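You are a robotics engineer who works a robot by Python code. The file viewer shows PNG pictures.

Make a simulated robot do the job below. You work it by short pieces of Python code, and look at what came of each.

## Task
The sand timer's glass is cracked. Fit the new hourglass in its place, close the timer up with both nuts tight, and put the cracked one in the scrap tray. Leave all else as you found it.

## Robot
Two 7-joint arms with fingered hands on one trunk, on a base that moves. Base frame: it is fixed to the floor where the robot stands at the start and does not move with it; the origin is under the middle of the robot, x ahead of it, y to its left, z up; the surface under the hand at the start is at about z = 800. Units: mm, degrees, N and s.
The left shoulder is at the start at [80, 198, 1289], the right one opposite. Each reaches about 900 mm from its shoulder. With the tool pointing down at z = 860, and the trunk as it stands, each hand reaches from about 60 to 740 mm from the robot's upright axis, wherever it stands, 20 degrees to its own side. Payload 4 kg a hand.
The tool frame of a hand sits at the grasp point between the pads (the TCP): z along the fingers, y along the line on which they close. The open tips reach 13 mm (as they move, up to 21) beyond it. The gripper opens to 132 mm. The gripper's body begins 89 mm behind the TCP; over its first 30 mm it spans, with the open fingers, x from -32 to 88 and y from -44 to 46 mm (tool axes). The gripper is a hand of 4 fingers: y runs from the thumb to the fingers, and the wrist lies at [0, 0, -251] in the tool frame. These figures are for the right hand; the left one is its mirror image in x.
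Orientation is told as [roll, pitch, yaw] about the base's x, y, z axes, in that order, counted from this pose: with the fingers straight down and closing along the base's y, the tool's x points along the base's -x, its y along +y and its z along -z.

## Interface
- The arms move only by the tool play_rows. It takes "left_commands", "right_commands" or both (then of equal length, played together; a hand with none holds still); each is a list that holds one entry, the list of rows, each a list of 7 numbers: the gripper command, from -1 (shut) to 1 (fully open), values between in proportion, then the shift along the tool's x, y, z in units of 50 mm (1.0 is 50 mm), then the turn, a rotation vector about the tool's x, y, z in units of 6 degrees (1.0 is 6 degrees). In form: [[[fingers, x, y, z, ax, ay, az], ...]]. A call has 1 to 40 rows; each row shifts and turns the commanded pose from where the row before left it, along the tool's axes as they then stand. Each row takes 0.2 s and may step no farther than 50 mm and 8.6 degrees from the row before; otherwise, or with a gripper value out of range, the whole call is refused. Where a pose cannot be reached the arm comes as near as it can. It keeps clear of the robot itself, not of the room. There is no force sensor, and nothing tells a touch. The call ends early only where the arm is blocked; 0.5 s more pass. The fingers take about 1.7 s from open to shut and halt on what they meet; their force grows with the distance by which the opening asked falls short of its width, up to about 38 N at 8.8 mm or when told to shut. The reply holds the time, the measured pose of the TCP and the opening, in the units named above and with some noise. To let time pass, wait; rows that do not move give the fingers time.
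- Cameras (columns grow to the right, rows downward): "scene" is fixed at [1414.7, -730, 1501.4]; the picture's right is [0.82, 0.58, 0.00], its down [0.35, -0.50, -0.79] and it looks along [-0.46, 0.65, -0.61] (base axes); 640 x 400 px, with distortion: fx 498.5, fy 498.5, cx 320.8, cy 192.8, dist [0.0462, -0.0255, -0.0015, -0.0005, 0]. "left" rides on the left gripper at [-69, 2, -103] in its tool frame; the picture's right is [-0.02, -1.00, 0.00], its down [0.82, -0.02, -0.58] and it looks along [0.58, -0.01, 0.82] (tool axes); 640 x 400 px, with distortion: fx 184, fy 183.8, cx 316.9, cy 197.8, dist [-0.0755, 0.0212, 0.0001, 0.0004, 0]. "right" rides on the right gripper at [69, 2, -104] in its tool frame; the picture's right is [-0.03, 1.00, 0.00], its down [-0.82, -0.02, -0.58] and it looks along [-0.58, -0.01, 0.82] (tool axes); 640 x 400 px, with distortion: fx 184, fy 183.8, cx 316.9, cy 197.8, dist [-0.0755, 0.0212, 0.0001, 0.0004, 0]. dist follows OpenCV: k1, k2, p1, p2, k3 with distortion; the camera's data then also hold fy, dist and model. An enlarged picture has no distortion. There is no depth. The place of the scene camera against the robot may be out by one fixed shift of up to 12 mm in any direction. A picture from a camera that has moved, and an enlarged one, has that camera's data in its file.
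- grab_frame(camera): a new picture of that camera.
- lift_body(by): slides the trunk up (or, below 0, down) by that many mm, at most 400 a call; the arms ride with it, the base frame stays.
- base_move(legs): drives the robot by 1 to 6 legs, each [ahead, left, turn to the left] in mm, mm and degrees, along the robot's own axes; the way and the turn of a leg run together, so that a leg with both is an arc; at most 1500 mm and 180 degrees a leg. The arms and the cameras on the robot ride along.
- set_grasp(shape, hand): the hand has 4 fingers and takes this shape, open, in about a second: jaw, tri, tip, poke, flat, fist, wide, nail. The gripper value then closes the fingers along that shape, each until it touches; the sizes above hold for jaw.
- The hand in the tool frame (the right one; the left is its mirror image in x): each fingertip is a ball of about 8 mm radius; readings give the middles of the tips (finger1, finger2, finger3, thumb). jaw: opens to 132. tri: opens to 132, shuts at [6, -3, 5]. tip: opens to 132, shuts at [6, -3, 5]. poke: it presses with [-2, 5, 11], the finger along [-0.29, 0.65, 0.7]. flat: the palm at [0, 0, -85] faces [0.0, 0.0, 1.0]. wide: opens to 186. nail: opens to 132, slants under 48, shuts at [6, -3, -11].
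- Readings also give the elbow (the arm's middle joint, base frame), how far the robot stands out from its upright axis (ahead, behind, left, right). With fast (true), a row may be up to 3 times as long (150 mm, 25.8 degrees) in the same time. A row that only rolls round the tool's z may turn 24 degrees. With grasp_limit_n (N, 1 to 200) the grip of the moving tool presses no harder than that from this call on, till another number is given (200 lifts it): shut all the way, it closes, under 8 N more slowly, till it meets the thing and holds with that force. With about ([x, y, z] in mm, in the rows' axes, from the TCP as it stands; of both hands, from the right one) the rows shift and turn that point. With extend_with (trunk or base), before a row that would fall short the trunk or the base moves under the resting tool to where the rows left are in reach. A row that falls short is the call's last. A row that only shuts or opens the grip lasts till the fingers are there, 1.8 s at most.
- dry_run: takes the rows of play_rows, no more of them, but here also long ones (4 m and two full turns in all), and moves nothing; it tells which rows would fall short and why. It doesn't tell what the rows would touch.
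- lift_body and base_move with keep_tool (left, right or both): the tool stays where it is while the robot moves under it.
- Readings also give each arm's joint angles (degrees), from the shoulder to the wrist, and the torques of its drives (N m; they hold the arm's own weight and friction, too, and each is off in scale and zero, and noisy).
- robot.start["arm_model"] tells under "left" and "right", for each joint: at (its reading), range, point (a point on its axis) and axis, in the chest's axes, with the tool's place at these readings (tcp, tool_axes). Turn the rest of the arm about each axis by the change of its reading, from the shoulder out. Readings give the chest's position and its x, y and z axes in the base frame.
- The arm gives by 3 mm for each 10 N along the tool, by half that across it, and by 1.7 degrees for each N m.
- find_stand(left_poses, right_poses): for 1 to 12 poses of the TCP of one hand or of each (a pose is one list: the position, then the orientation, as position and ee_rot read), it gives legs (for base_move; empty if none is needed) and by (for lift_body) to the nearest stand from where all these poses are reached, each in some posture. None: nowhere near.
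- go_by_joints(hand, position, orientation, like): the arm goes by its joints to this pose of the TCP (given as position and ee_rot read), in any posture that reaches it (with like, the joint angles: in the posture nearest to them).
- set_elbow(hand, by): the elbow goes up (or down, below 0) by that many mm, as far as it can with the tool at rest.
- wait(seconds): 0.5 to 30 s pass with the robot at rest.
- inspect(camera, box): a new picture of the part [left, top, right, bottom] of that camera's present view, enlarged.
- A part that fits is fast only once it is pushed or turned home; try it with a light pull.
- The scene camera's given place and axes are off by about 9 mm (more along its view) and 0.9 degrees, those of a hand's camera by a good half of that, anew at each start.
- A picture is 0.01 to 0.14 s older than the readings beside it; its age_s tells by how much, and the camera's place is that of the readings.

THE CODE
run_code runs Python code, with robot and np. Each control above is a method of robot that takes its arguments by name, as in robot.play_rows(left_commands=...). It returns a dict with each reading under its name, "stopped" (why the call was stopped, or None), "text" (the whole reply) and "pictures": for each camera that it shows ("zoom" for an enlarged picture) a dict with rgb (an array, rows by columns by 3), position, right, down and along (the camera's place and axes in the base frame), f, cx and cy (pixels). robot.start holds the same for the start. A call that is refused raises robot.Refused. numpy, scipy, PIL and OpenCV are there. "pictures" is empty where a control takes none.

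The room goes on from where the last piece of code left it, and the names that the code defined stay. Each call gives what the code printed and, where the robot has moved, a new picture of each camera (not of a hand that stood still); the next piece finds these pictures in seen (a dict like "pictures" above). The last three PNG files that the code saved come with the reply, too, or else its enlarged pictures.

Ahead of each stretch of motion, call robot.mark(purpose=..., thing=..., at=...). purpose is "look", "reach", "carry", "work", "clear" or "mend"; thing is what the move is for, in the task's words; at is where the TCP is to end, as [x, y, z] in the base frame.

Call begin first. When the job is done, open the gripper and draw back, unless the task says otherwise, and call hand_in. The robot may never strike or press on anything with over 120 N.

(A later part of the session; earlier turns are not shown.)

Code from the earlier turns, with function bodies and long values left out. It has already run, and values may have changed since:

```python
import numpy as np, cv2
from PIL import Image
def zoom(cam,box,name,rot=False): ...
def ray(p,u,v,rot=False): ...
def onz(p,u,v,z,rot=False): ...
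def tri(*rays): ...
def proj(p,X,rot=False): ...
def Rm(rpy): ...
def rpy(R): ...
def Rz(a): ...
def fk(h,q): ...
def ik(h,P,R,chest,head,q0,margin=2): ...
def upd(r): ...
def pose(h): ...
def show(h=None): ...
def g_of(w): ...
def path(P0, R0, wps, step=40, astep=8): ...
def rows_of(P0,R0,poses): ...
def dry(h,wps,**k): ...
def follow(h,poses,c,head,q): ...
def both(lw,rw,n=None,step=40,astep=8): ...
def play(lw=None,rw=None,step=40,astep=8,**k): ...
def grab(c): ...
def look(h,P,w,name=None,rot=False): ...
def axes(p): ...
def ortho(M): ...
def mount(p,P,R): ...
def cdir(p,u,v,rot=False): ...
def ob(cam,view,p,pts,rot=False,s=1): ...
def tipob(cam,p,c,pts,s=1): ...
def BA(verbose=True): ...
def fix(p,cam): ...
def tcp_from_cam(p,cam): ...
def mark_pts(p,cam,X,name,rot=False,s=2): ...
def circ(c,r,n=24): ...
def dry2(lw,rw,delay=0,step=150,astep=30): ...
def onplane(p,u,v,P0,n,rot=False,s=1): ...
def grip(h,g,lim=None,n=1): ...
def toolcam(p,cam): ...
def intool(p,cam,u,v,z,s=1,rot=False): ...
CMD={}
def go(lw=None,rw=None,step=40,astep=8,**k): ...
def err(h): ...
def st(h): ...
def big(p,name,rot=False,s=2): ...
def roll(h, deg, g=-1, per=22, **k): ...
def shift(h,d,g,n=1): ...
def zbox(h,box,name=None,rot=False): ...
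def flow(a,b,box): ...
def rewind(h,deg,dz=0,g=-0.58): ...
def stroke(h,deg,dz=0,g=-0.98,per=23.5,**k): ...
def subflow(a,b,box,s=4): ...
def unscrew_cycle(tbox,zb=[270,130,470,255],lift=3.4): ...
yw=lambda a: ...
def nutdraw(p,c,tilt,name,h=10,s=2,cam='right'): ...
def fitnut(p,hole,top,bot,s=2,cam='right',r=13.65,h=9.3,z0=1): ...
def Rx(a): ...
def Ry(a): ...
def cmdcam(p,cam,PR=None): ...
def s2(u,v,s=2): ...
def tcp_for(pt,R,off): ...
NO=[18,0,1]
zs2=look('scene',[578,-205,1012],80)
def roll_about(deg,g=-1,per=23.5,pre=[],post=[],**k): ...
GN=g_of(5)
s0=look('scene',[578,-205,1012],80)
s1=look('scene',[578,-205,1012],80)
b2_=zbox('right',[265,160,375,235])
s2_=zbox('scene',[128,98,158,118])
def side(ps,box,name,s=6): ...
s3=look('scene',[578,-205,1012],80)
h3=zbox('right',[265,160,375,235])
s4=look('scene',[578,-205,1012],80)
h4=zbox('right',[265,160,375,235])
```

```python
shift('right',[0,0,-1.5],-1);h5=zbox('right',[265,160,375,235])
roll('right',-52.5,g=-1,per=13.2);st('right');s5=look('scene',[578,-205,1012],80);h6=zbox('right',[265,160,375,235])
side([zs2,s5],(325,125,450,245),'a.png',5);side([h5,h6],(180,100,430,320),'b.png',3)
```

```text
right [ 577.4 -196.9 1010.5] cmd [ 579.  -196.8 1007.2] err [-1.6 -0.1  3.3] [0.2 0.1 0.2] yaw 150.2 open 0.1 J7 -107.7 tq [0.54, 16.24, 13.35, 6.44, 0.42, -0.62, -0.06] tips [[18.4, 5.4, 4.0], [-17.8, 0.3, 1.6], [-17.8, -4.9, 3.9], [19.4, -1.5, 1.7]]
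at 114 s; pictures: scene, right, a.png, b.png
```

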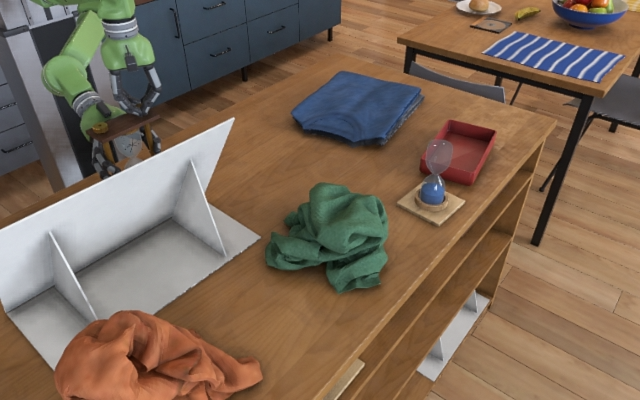

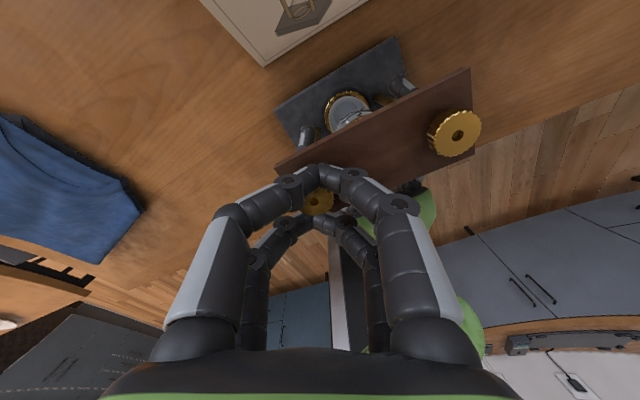

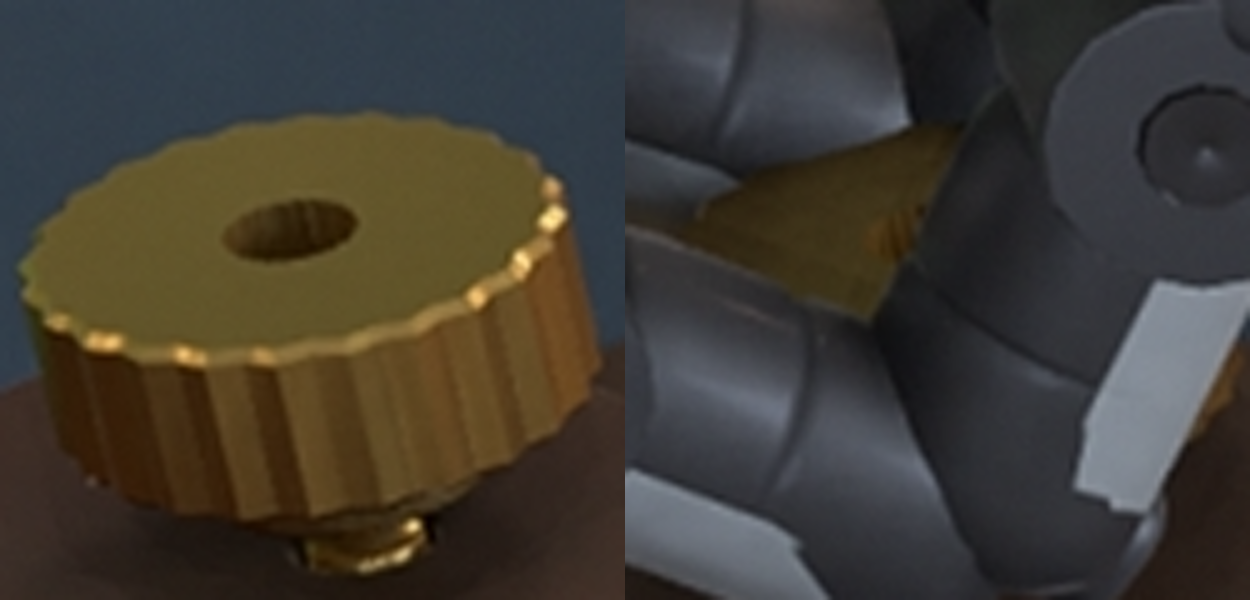

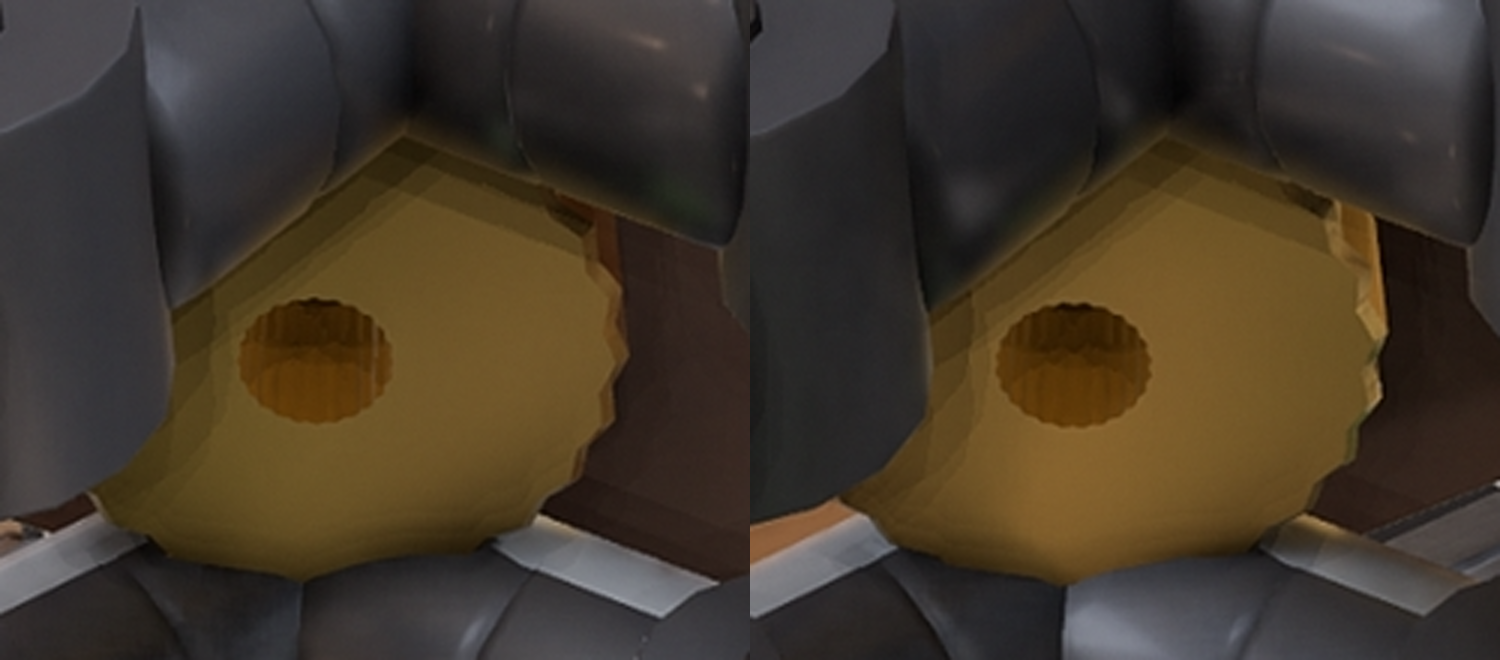

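```python
rewind('right',-240,-2.0,g=g_of(30));st('right')
h7=zbox('right',[265,160,375,235]);nutdraw(h7,[0,0,-3],[0,0,0],'a.png',h=9.3)
s6=look('scene',[578,-205,1012],80);side([zs2,s6],(325,125,450,245),'b.png',5)
```

```text
right [ 579.5 -197.3 1008.1] cmd [ 579.  -196.8 1005.2] err [ 0.5 -0.5  2.9] [ 0.   0.  -0.1] yaw -90.1 open 30.5 J7 115.2 tq [0.93, 14.2, 10.78, 4.68, 0.04, -0.12, 0.0] tips [[17.8, 22.5, 4.5], [-18.3, 21.4, 5.0], [-18.4, -22.8, 5.2], [19.2, -23.3, 5.3]]
at 118 s; pictures: scene, right, a.png, b.png
```

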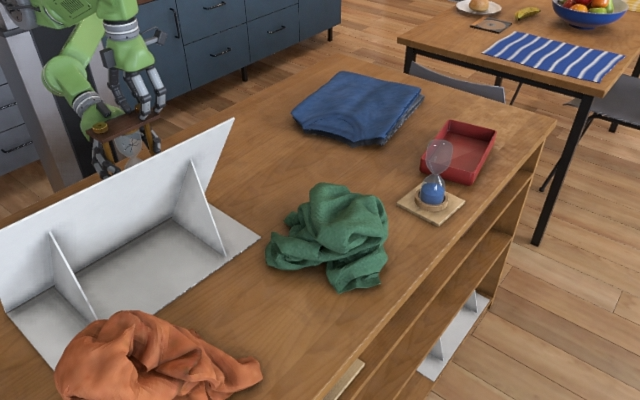

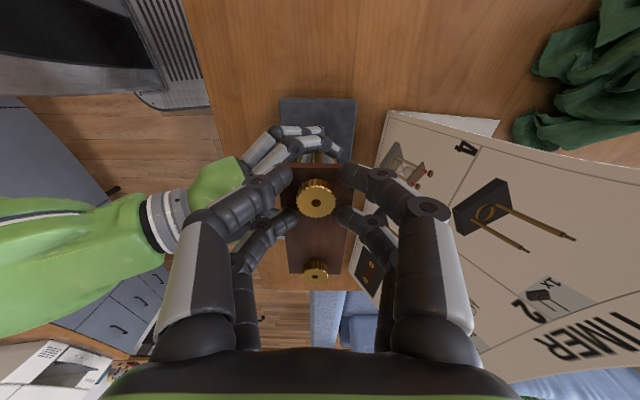

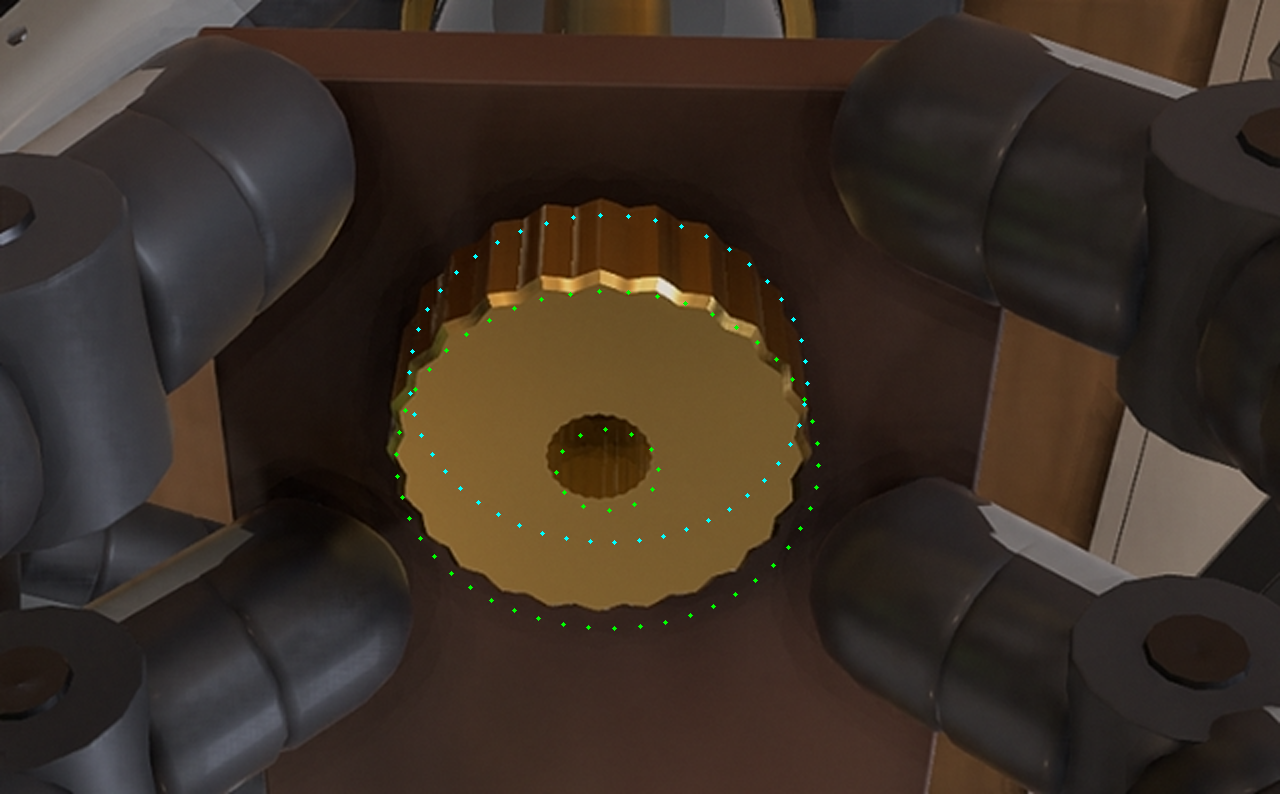

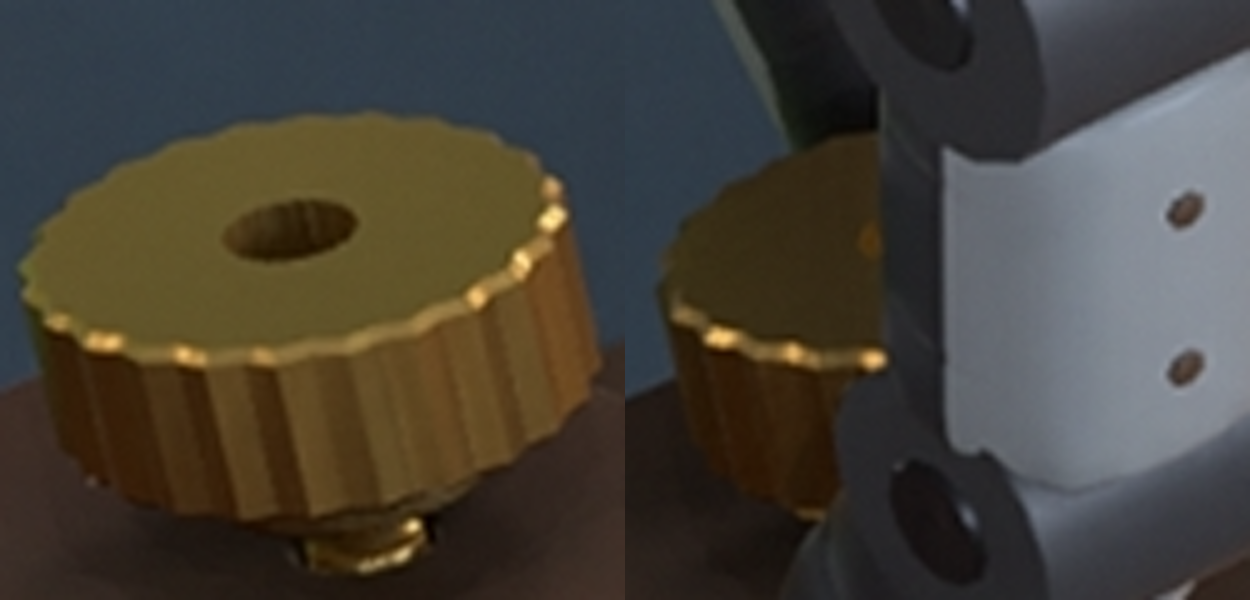

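```python
print('nutB shift',subflow(zs2,s6,(10,305,120,390)))
P,R=CMD['right'];CMD['right']=(P+[0,0,2.9],R);P,R=CMD['right']
go(rw=[(P+R@[0,-0.5,0.8],R,g_of(30),1)])
grip('right',-1,38);st('right');h8=zbox('right',[265,160,375,235])
roll('right',187.5,g=-1,per=19);st('right');s7=look('scene',[578,-205,1012],80);h9=zbox('right',[265,160,375,235])
side([zs2,s7],(325,125,450,245),'a.png',5);side([h8,h9],(180,100,430,320),'b.png',3)
```

```text
nutB shift (1.75, -0.25, 0.82)
right [ 579.  -198.2 1008.5] cmd [ 578.5 -196.8 1007.3] err [ 0.5 -1.4  1.2] [0.1 0.  0. ] yaw -90.0 open 11.8 J7 114.9 tq [0.66, 14.42, 11.48, 4.49, 0.04, 0.12, -0.06] tips [[17.7, 13.6, 5.3], [-17.9, 14.9, 5.0], [-17.8, -15.6, 4.3], [18.7, -12.7, 4.9]]
right [ 577.6 -196.3 1005.2] cmd [ 578.5 -196.8 1007.3] err [-0.9  0.5 -2.1] [-0.   0.1  0.4] yaw 97.9 open 0.5 J7 -54.6 tq [1.64, 13.77, 12.18, 5.3, -0.53, -0.21, -0.04] tips [[18.5, 5.5, 3.2], [-18.7, 1.3, 3.4], [-18.3, -4.7, 3.5], [19.8, 0.9, -0.3]]
at 121 s; pictures: scene, right, a.png, b.png
```

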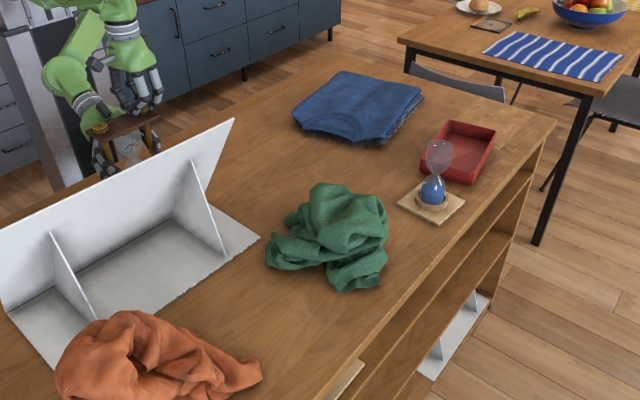

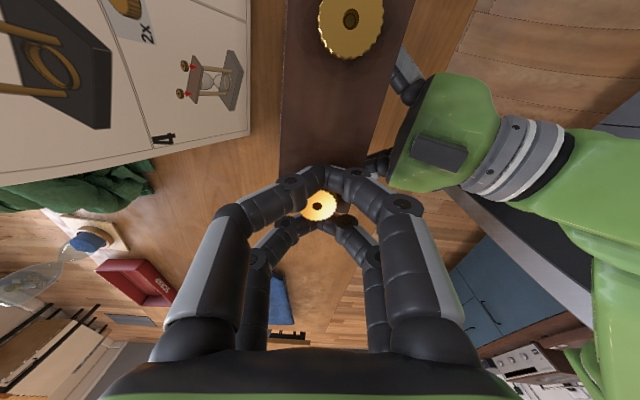

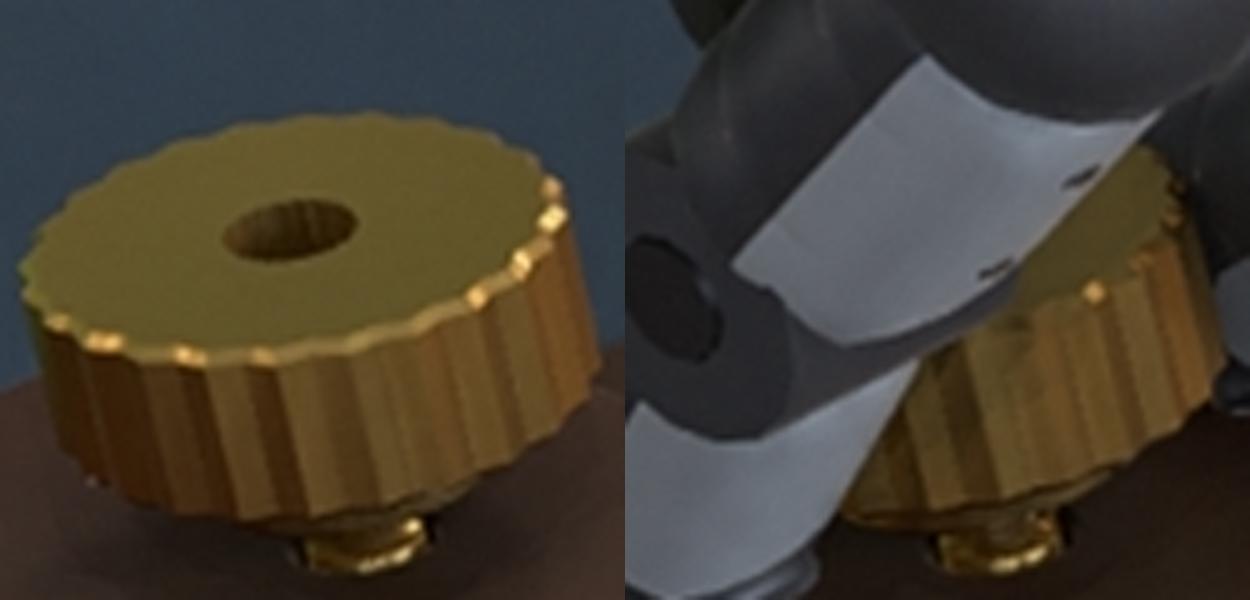

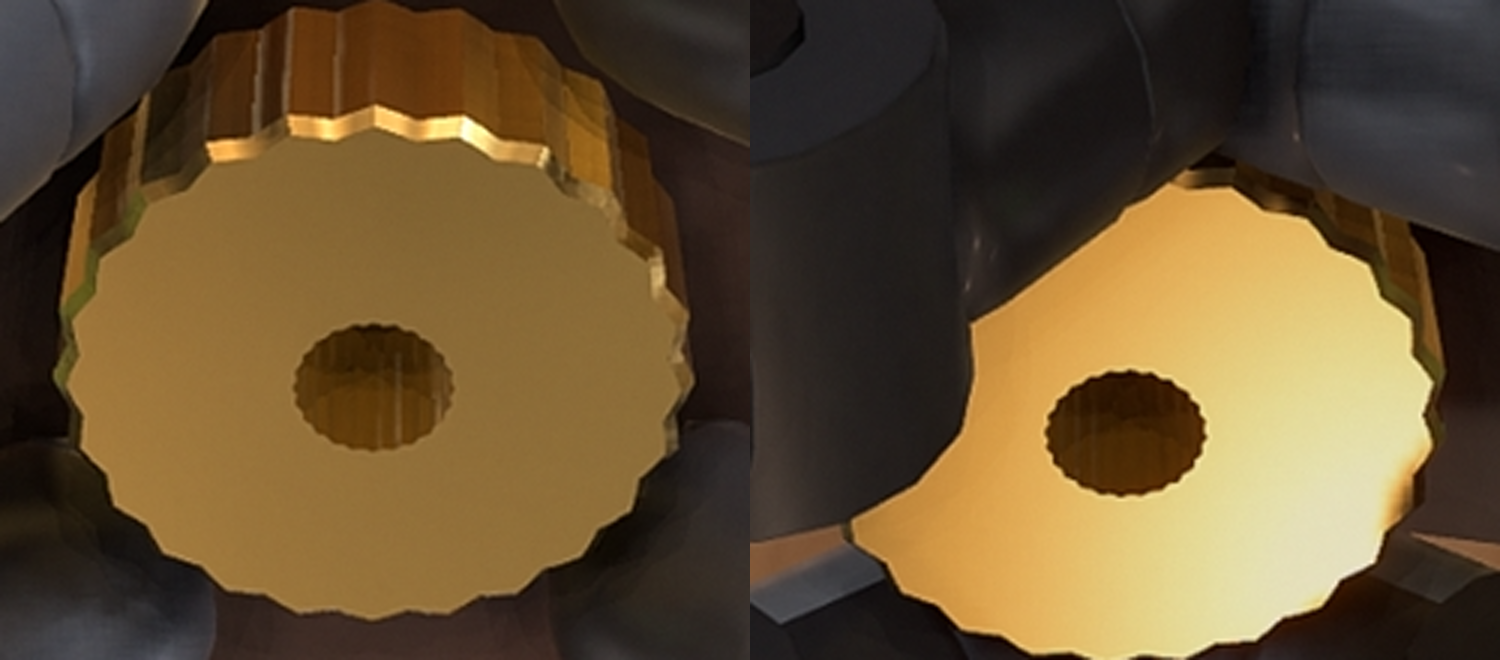

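```python
shift('right',[0,0,4],-1);st('right');s8=look('scene',[578,-205,1012],80);h10=zbox('right',[265,160,375,235])
side([s7,s8],(325,115,450,245),'a.png',5);side([h9,h10],(180,100,430,340),'b.png',3)
```

```text
right [ 578.4 -196.  1009.3] cmd [ 578.5 -196.8 1011.3] err [-0.1  0.8 -2. ] [-0.1  0.2  0.3] yaw 97.8 open 0.5 J7 -55.0 tq [0.87, 15.4, 12.95, 5.45, -0.44, 0.07, -0.12] tips [[18.5, 5.5, 3.2], [-18.7, 1.3, 3.4], [-18.3, -4.7, 3.5], [19.3, 0.7, -0.7]]
at 122 s; pictures: scene, right, a.png, b.png
```

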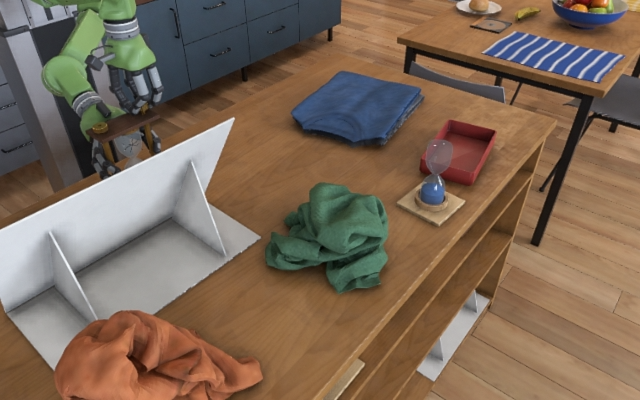

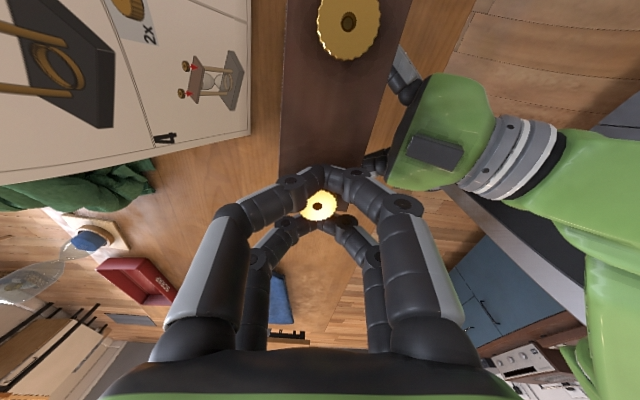

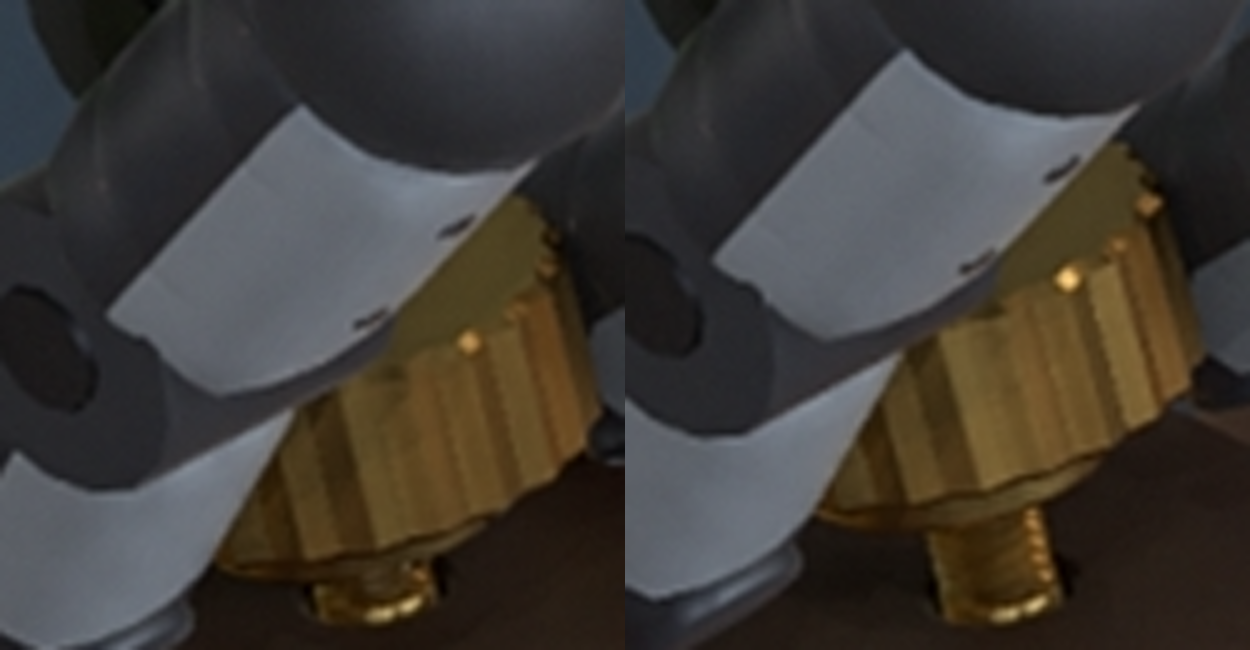

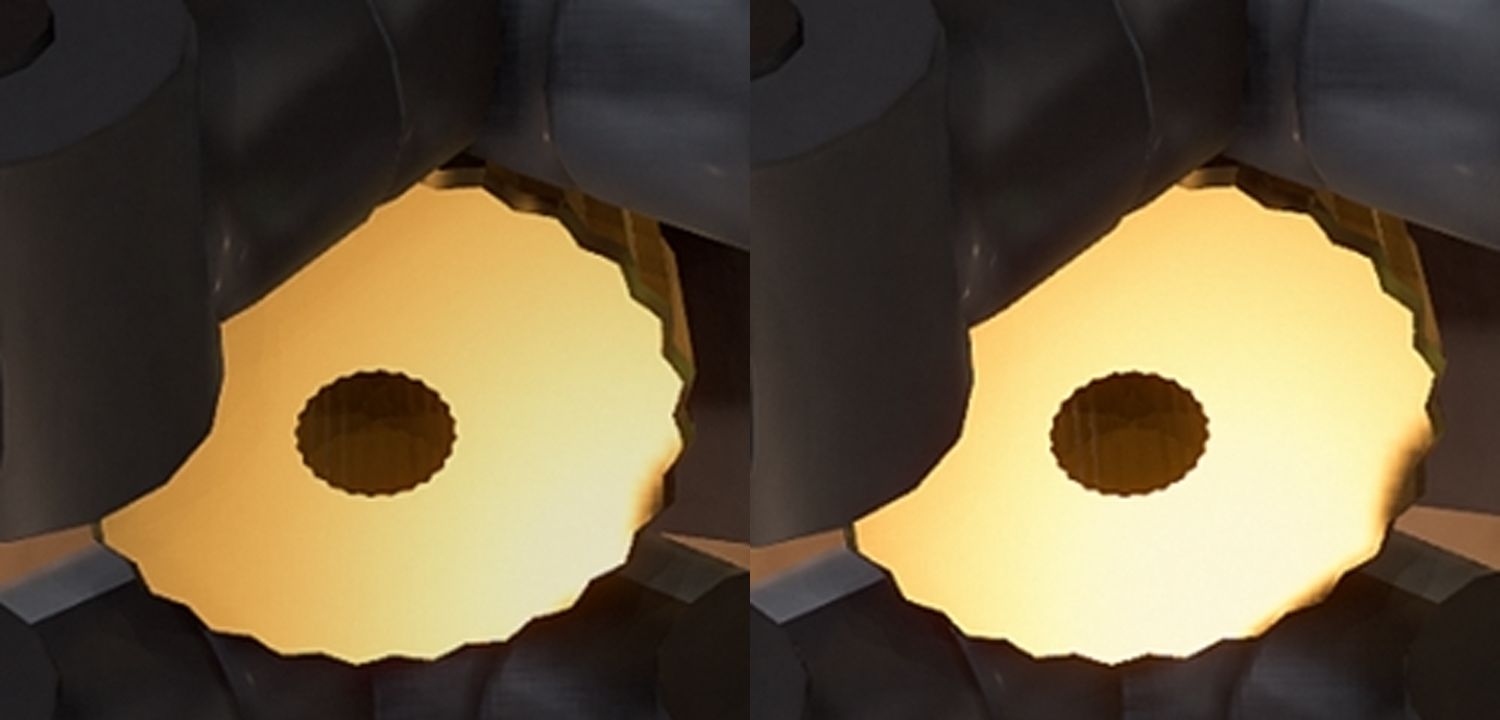

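```python
robot.mark(purpose='mend',thing='left nut: change to a two-tip pinch on the stud',at=[578.5,-178.8,1009])
shift('right',[0,0,-1],-1)
grip('right',g_of(36),200);st('right')
P,R=CMD['right']
go(rw=[(tcp_for([578.6,-196.2,1010.6],R,[18,0,-0.5]),R,g_of(36),2)]);st('right')
h11=zbox('right',[265,140,375,215]);nutdraw(h11,[18,0,-0.5],[0,0,0],'a.png',h=9.3)
s9=look('scene',[578,-205,1012],80);side([zs2,s9],(325,115,450,245),'b.png',5)
```

```text
right [ 577.  -197.3 1009.3] cmd [ 578.5 -196.8 1010.3] err [-1.5 -0.5 -1. ] [-0.1  0.2 -0.1] yaw 97.4 open 36.1 J7 -54.6 tq [0.18, 14.98, 13.03, 5.27, 0.07, -0.07, -0.08] tips [[17.8, 26.8, 5.5], [-18.3, 27.5, 5.9], [-17.8, -26.6, 4.4], [18.2, -26.5, 5.7]]
right [ 576.8 -179.3 1009.4] cmd [ 576.3 -178.4 1010.1] err [ 0.5 -0.9 -0.7] [-0.1  0.2 -0.1] yaw 97.4 open 36.0 J7 -52.8 tq [0.99, 15.18, 12.86, 5.47, 0.2, 0.03, -0.07] tips [[17.8, 26.8, 5.5], [-18.3, 27.5, 5.9], [-17.9, -26.6, 5.3], [18.2, -26.5, 5.7]]
at 124 s; pictures: scene, right, a.png, b.png
```

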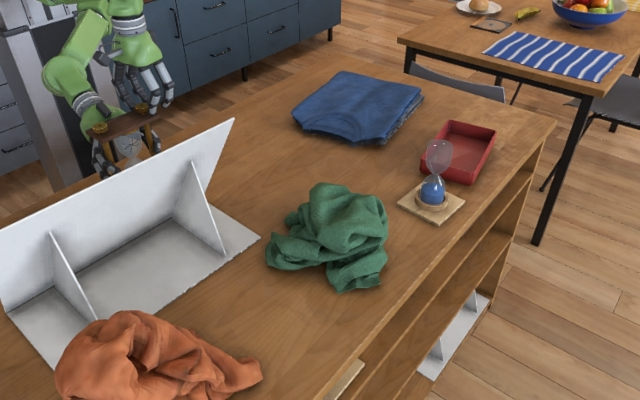

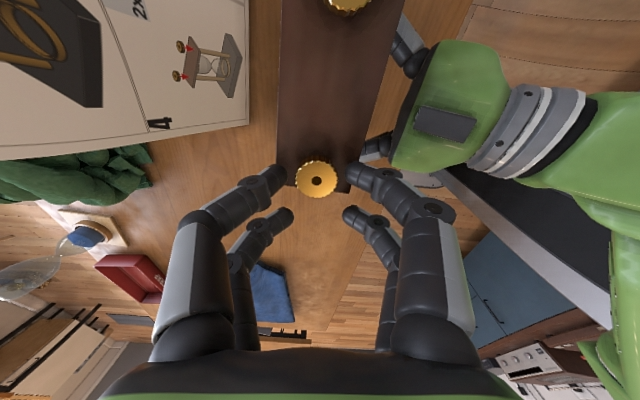

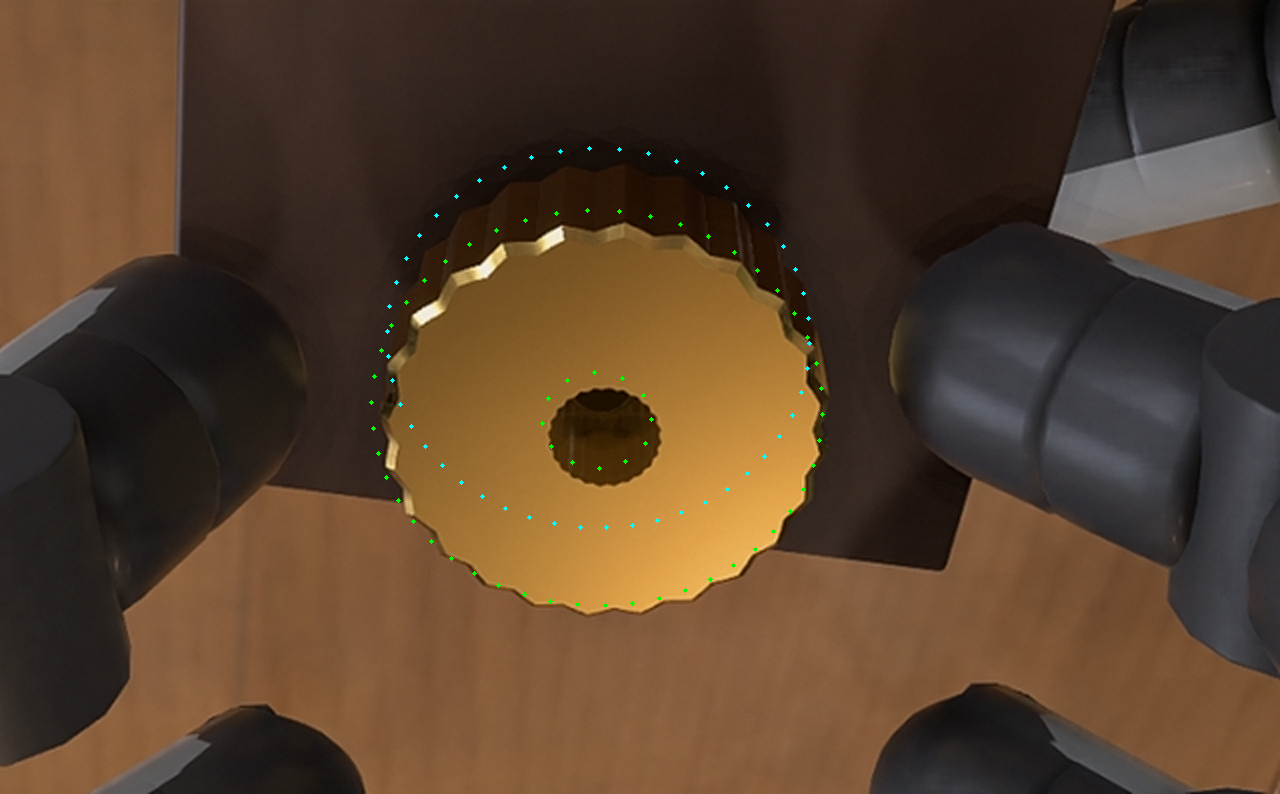

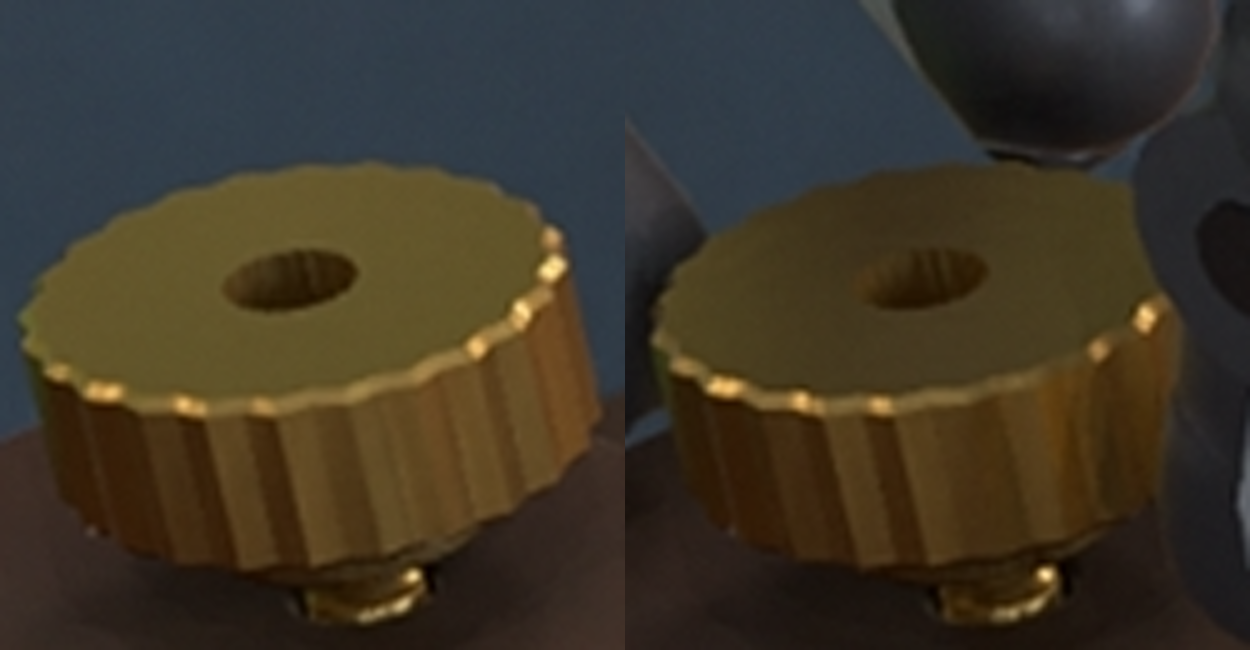

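```python
x,e=fitnut(h11,(604,436),[(381,406),(385,462),(473,574),(587,615),(641,614),(741,577),(816,468),(826,405),(785,299),(626,224),(564,224),(449,272)],[(511,185),(570,167),(629,165),(684,178),(734,205),(463,211)]);print(x,e)
P,R=CMD['right']
go(rw=[(P+R@[x[0]-18.2,x[1],0],R,g_of(36),1)])
grip('right',-1,24);st('right');h12=zbox('right',[265,140,375,215]);s10=look('scene',[578,-205,1012],80)
shift('right',[0,0,3.5],-1);st('right');h13=zbox('right',[265,140,375,215]);s11=look('scene',[578,-205,1012],80)
side([h12,h13],(130,40,470,340),'a.png',2);side([s10,s11],(325,115,450,245),'b.png',5)
```

```text
[16.6  0.3  0.4 -0.6 -1. ] 0.4091452054090112
right [ 575.3 -177.8 1009.9] cmd [ 575.7 -176.9 1010.1] err [-0.4 -0.9 -0.2] [-0.1  0.3 -0.1] yaw 97.4 open 17.7 J7 -52.6 tq [0.37, 15.34, 12.52, 5.19, 0.15, -0.15, -0.03] tips [[18.4, 20.1, 6.6], [-18.0, 10.9, 5.9], [-18.1, -10.4, 5.6], [17.8, -20.8, 5.5]]
right [ 575.6 -177.5 1011.4] cmd [ 575.7 -176.9 1013.6] err [-0.1 -0.6 -2.2] [-0.1  0.3 -0.1] yaw 97.4 open 14.7 J7 -53.0 tq [1.03, 15.45, 13.15, 5.22, 0.03, -0.04, -0.13] tips [[18.0, 17.9, 4.8], [-17.7, 3.8, 4.2], [-18.7, -5.1, 4.2], [17.5, -18.2, 5.3]]
at 127 s; pictures: scene, right, a.png, b.png
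```

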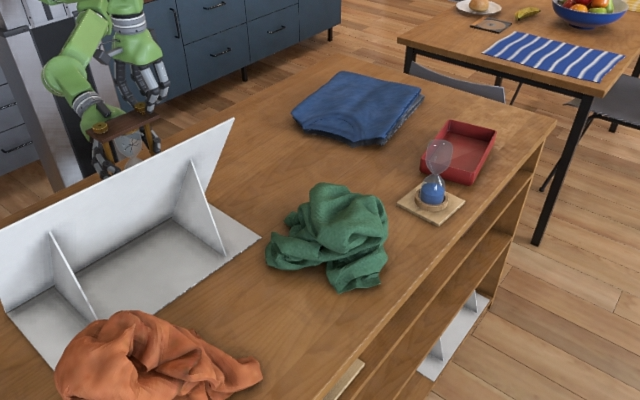

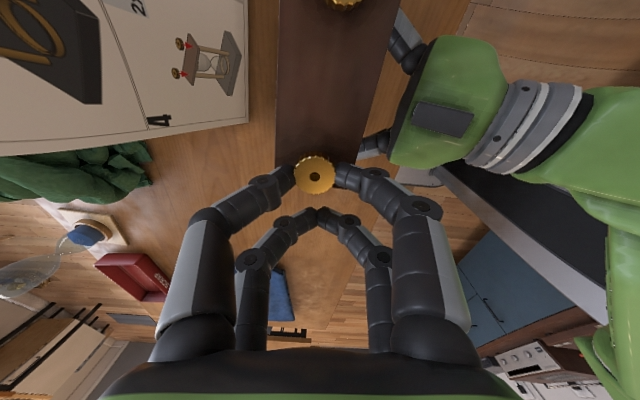

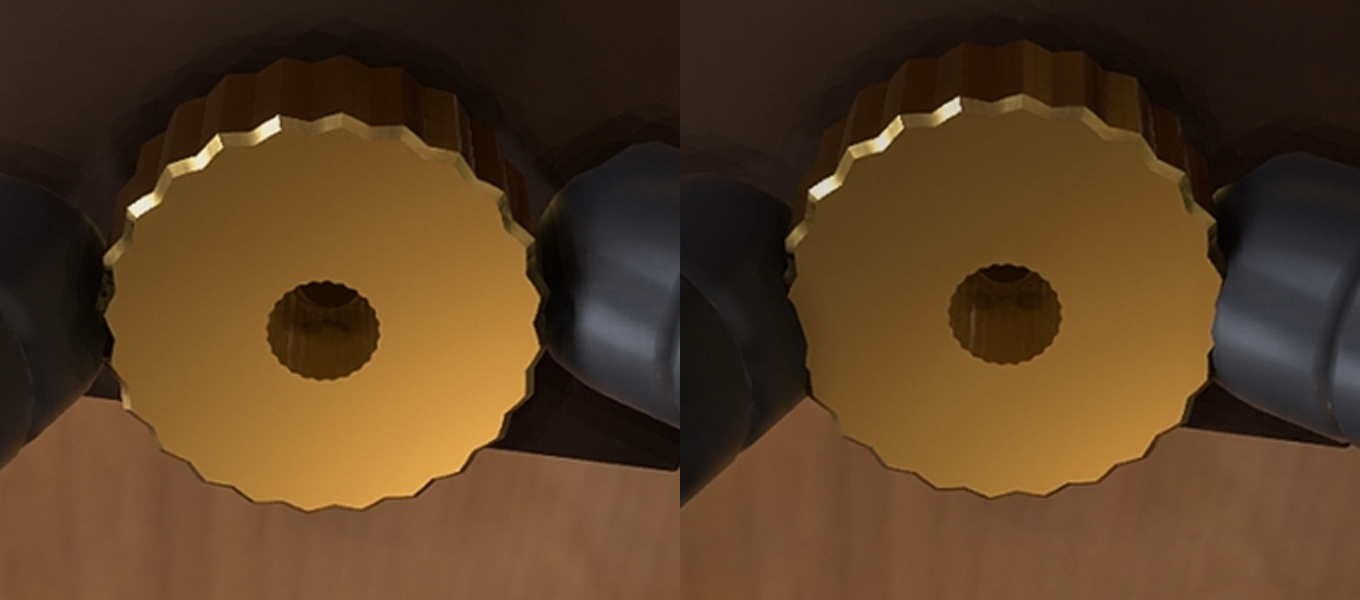

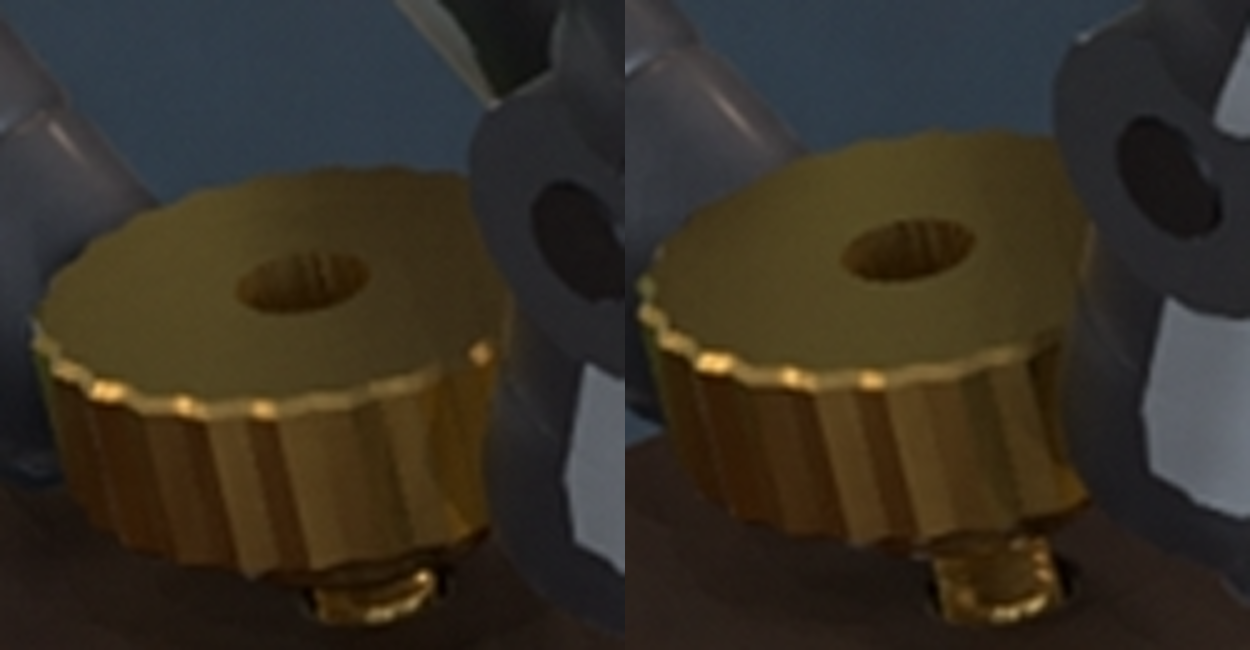

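```python
robot.mark(purpose='carry',thing='left nut, to the table',at=[float(v) for v in tcp_for([565,-440,814.5],yw(20),NO)])
P,R=CMD['right']
go(rw=[(P+[0,0,7],R,-1,1),(P+[0,0,22],R,-1,1)],grasp_limit_n=12);st('right')
h14=zbox('right',[265,140,375,215]);side([h13,h14],(130,40,470,340),'a.png',2)
s12=look('scene',[578,-205,1025],80,'b.png')
```

```text
right [ 575.7 -178.2 1035.5] cmd [ 575.7 -176.9 1035.6] err [-0.  -1.3 -0.1] [-0.1  0.2 -0.1] yaw 97.4 open 14.6 J7 -55.6 tq [0.43, 16.11, 13.22, 5.33, 0.06, 0.06, -0.16] tips [[18.0, 17.9, 4.8], [-17.5, 4.7, 4.4], [-18.3, -5.0, 3.8], [17.9, -18.9, 4.3]]
at 128 s; pictures: scene, right, a.png, b.png
```

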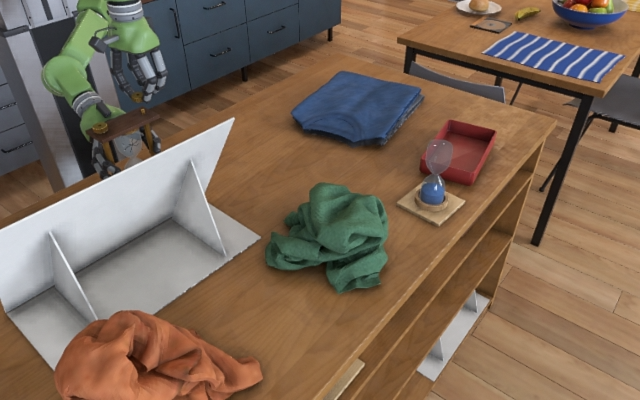

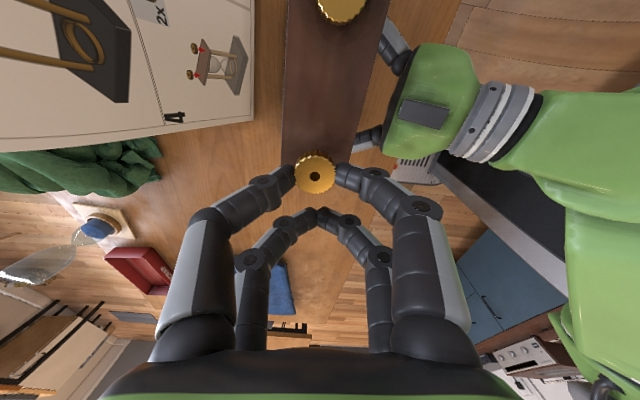

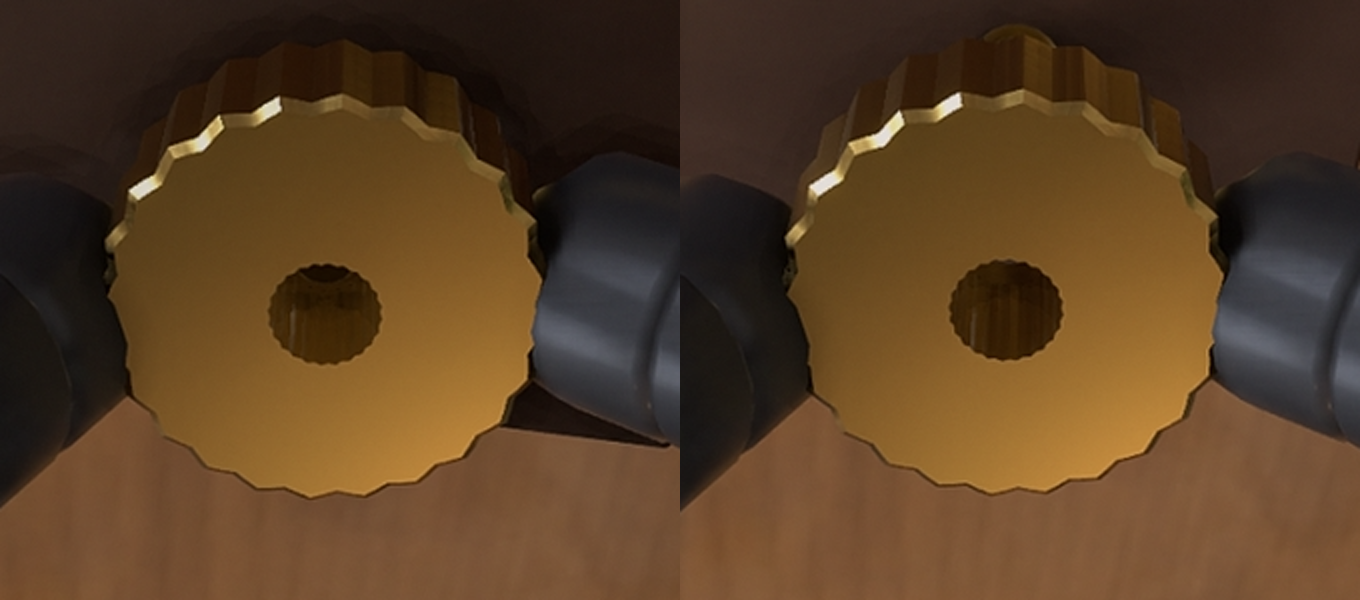

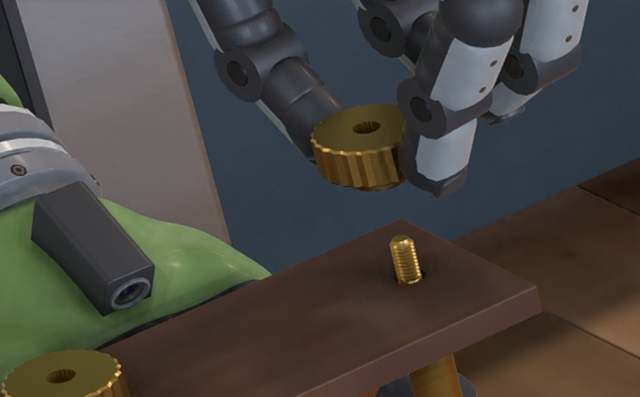

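```python
NO=[18,0,1.7]
go(rw=[(tcp_for([570,-335,1036],yw(65),NO),yw(65),-1),(tcp_for([565,-430,995],yw(42),NO),yw(42),-1),(tcp_for([565,-440,860],yw(10),NO),yw(10),-1),(tcp_for([565,-440,822],yw(0),NO),yw(0),-1,2),(tcp_for([565,-440,814],yw(0),NO),yw(0),-1,2)],astep=8.5);st('right')
h15=zbox('right',[265,140,375,215]);side([h14,h15],(130,40,470,340),'a.png',2)
```

```text
right [ 584.4 -440.2  814.7] cmd [ 583.  -440.   815.7] err [ 1.4 -0.2 -1. ] [-0.1  0.2  0. ] yaw 0.0 open 14.2 J7 40.3 tq [0.49, 18.64, 11.44, 4.76, 0.07, 0.04, -0.08] tips [[18.0, 17.9, 4.8], [-17.5, 4.7, 4.4], [-18.3, -5.0, 3.8], [17.9, -18.9, 4.3]]
at 131 s; pictures: scene, right, a.png
```

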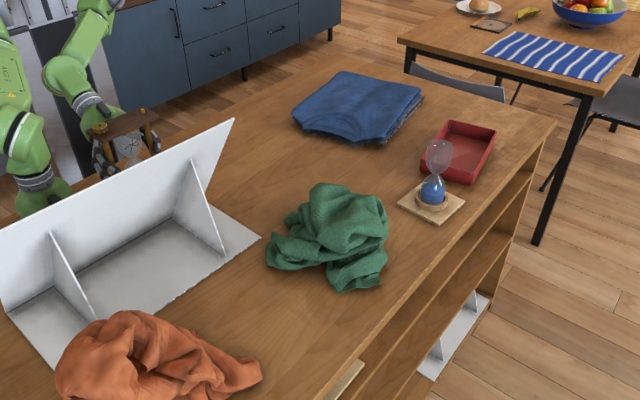

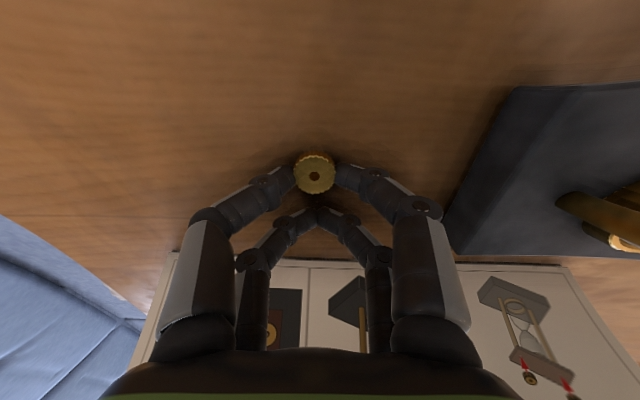

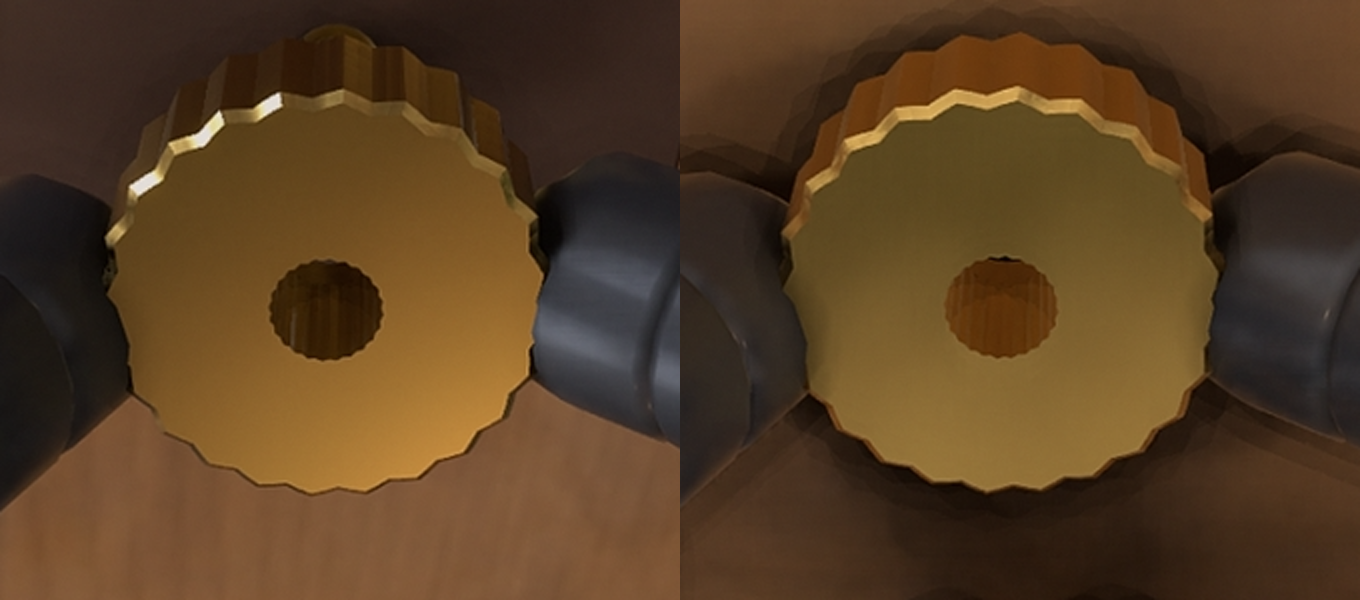

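```python
robot.mark(purpose='clear',thing='left nut',at=[583,-440,850])
G=g_of(36)
grip('right',G);P,R=CMD['right']
go(rw=[(P+[0,0,22],R,G,1)])
h16=zbox('right',[265,125,375,200]);nutdraw(h16,[18,0,22],[0,0,0],'a.png',h=9.3);PR16=CMD['right']
robot.mark(purpose='reach',thing='right nut',at=[573.6,-292.3,1007])
go(rw=[([580,-435,1000],yw(-65),G),([575,-340,1035],yw(-108),G),([573.6,-292.3,1028],yw(-135),G)],astep=8.5);st('right')
h17=zbox('right',[265,145,375,220]);nutdraw(h17,[0,0,21.7],[0,0,0],'b.png',h=9.3)
```

```text
right [ 572.  -293.3 1025.7] cmd [ 573.6 -292.3 1028. ] err [-1.6 -1.  -2.3] [ 0.1  0.1 -0.1] yaw -135.1 open 36.2 J7 148.2 tq [0.99, 16.26, 12.52, 5.02, 0.17, 0.07, -0.08] tips [[18.0, 25.3, 4.5], [-18.6, 26.0, 4.5], [-17.1, -26.9, 5.5], [17.9, -26.2, 5.1]]
at 138 s; pictures: scene, right, a.png, b.png
```

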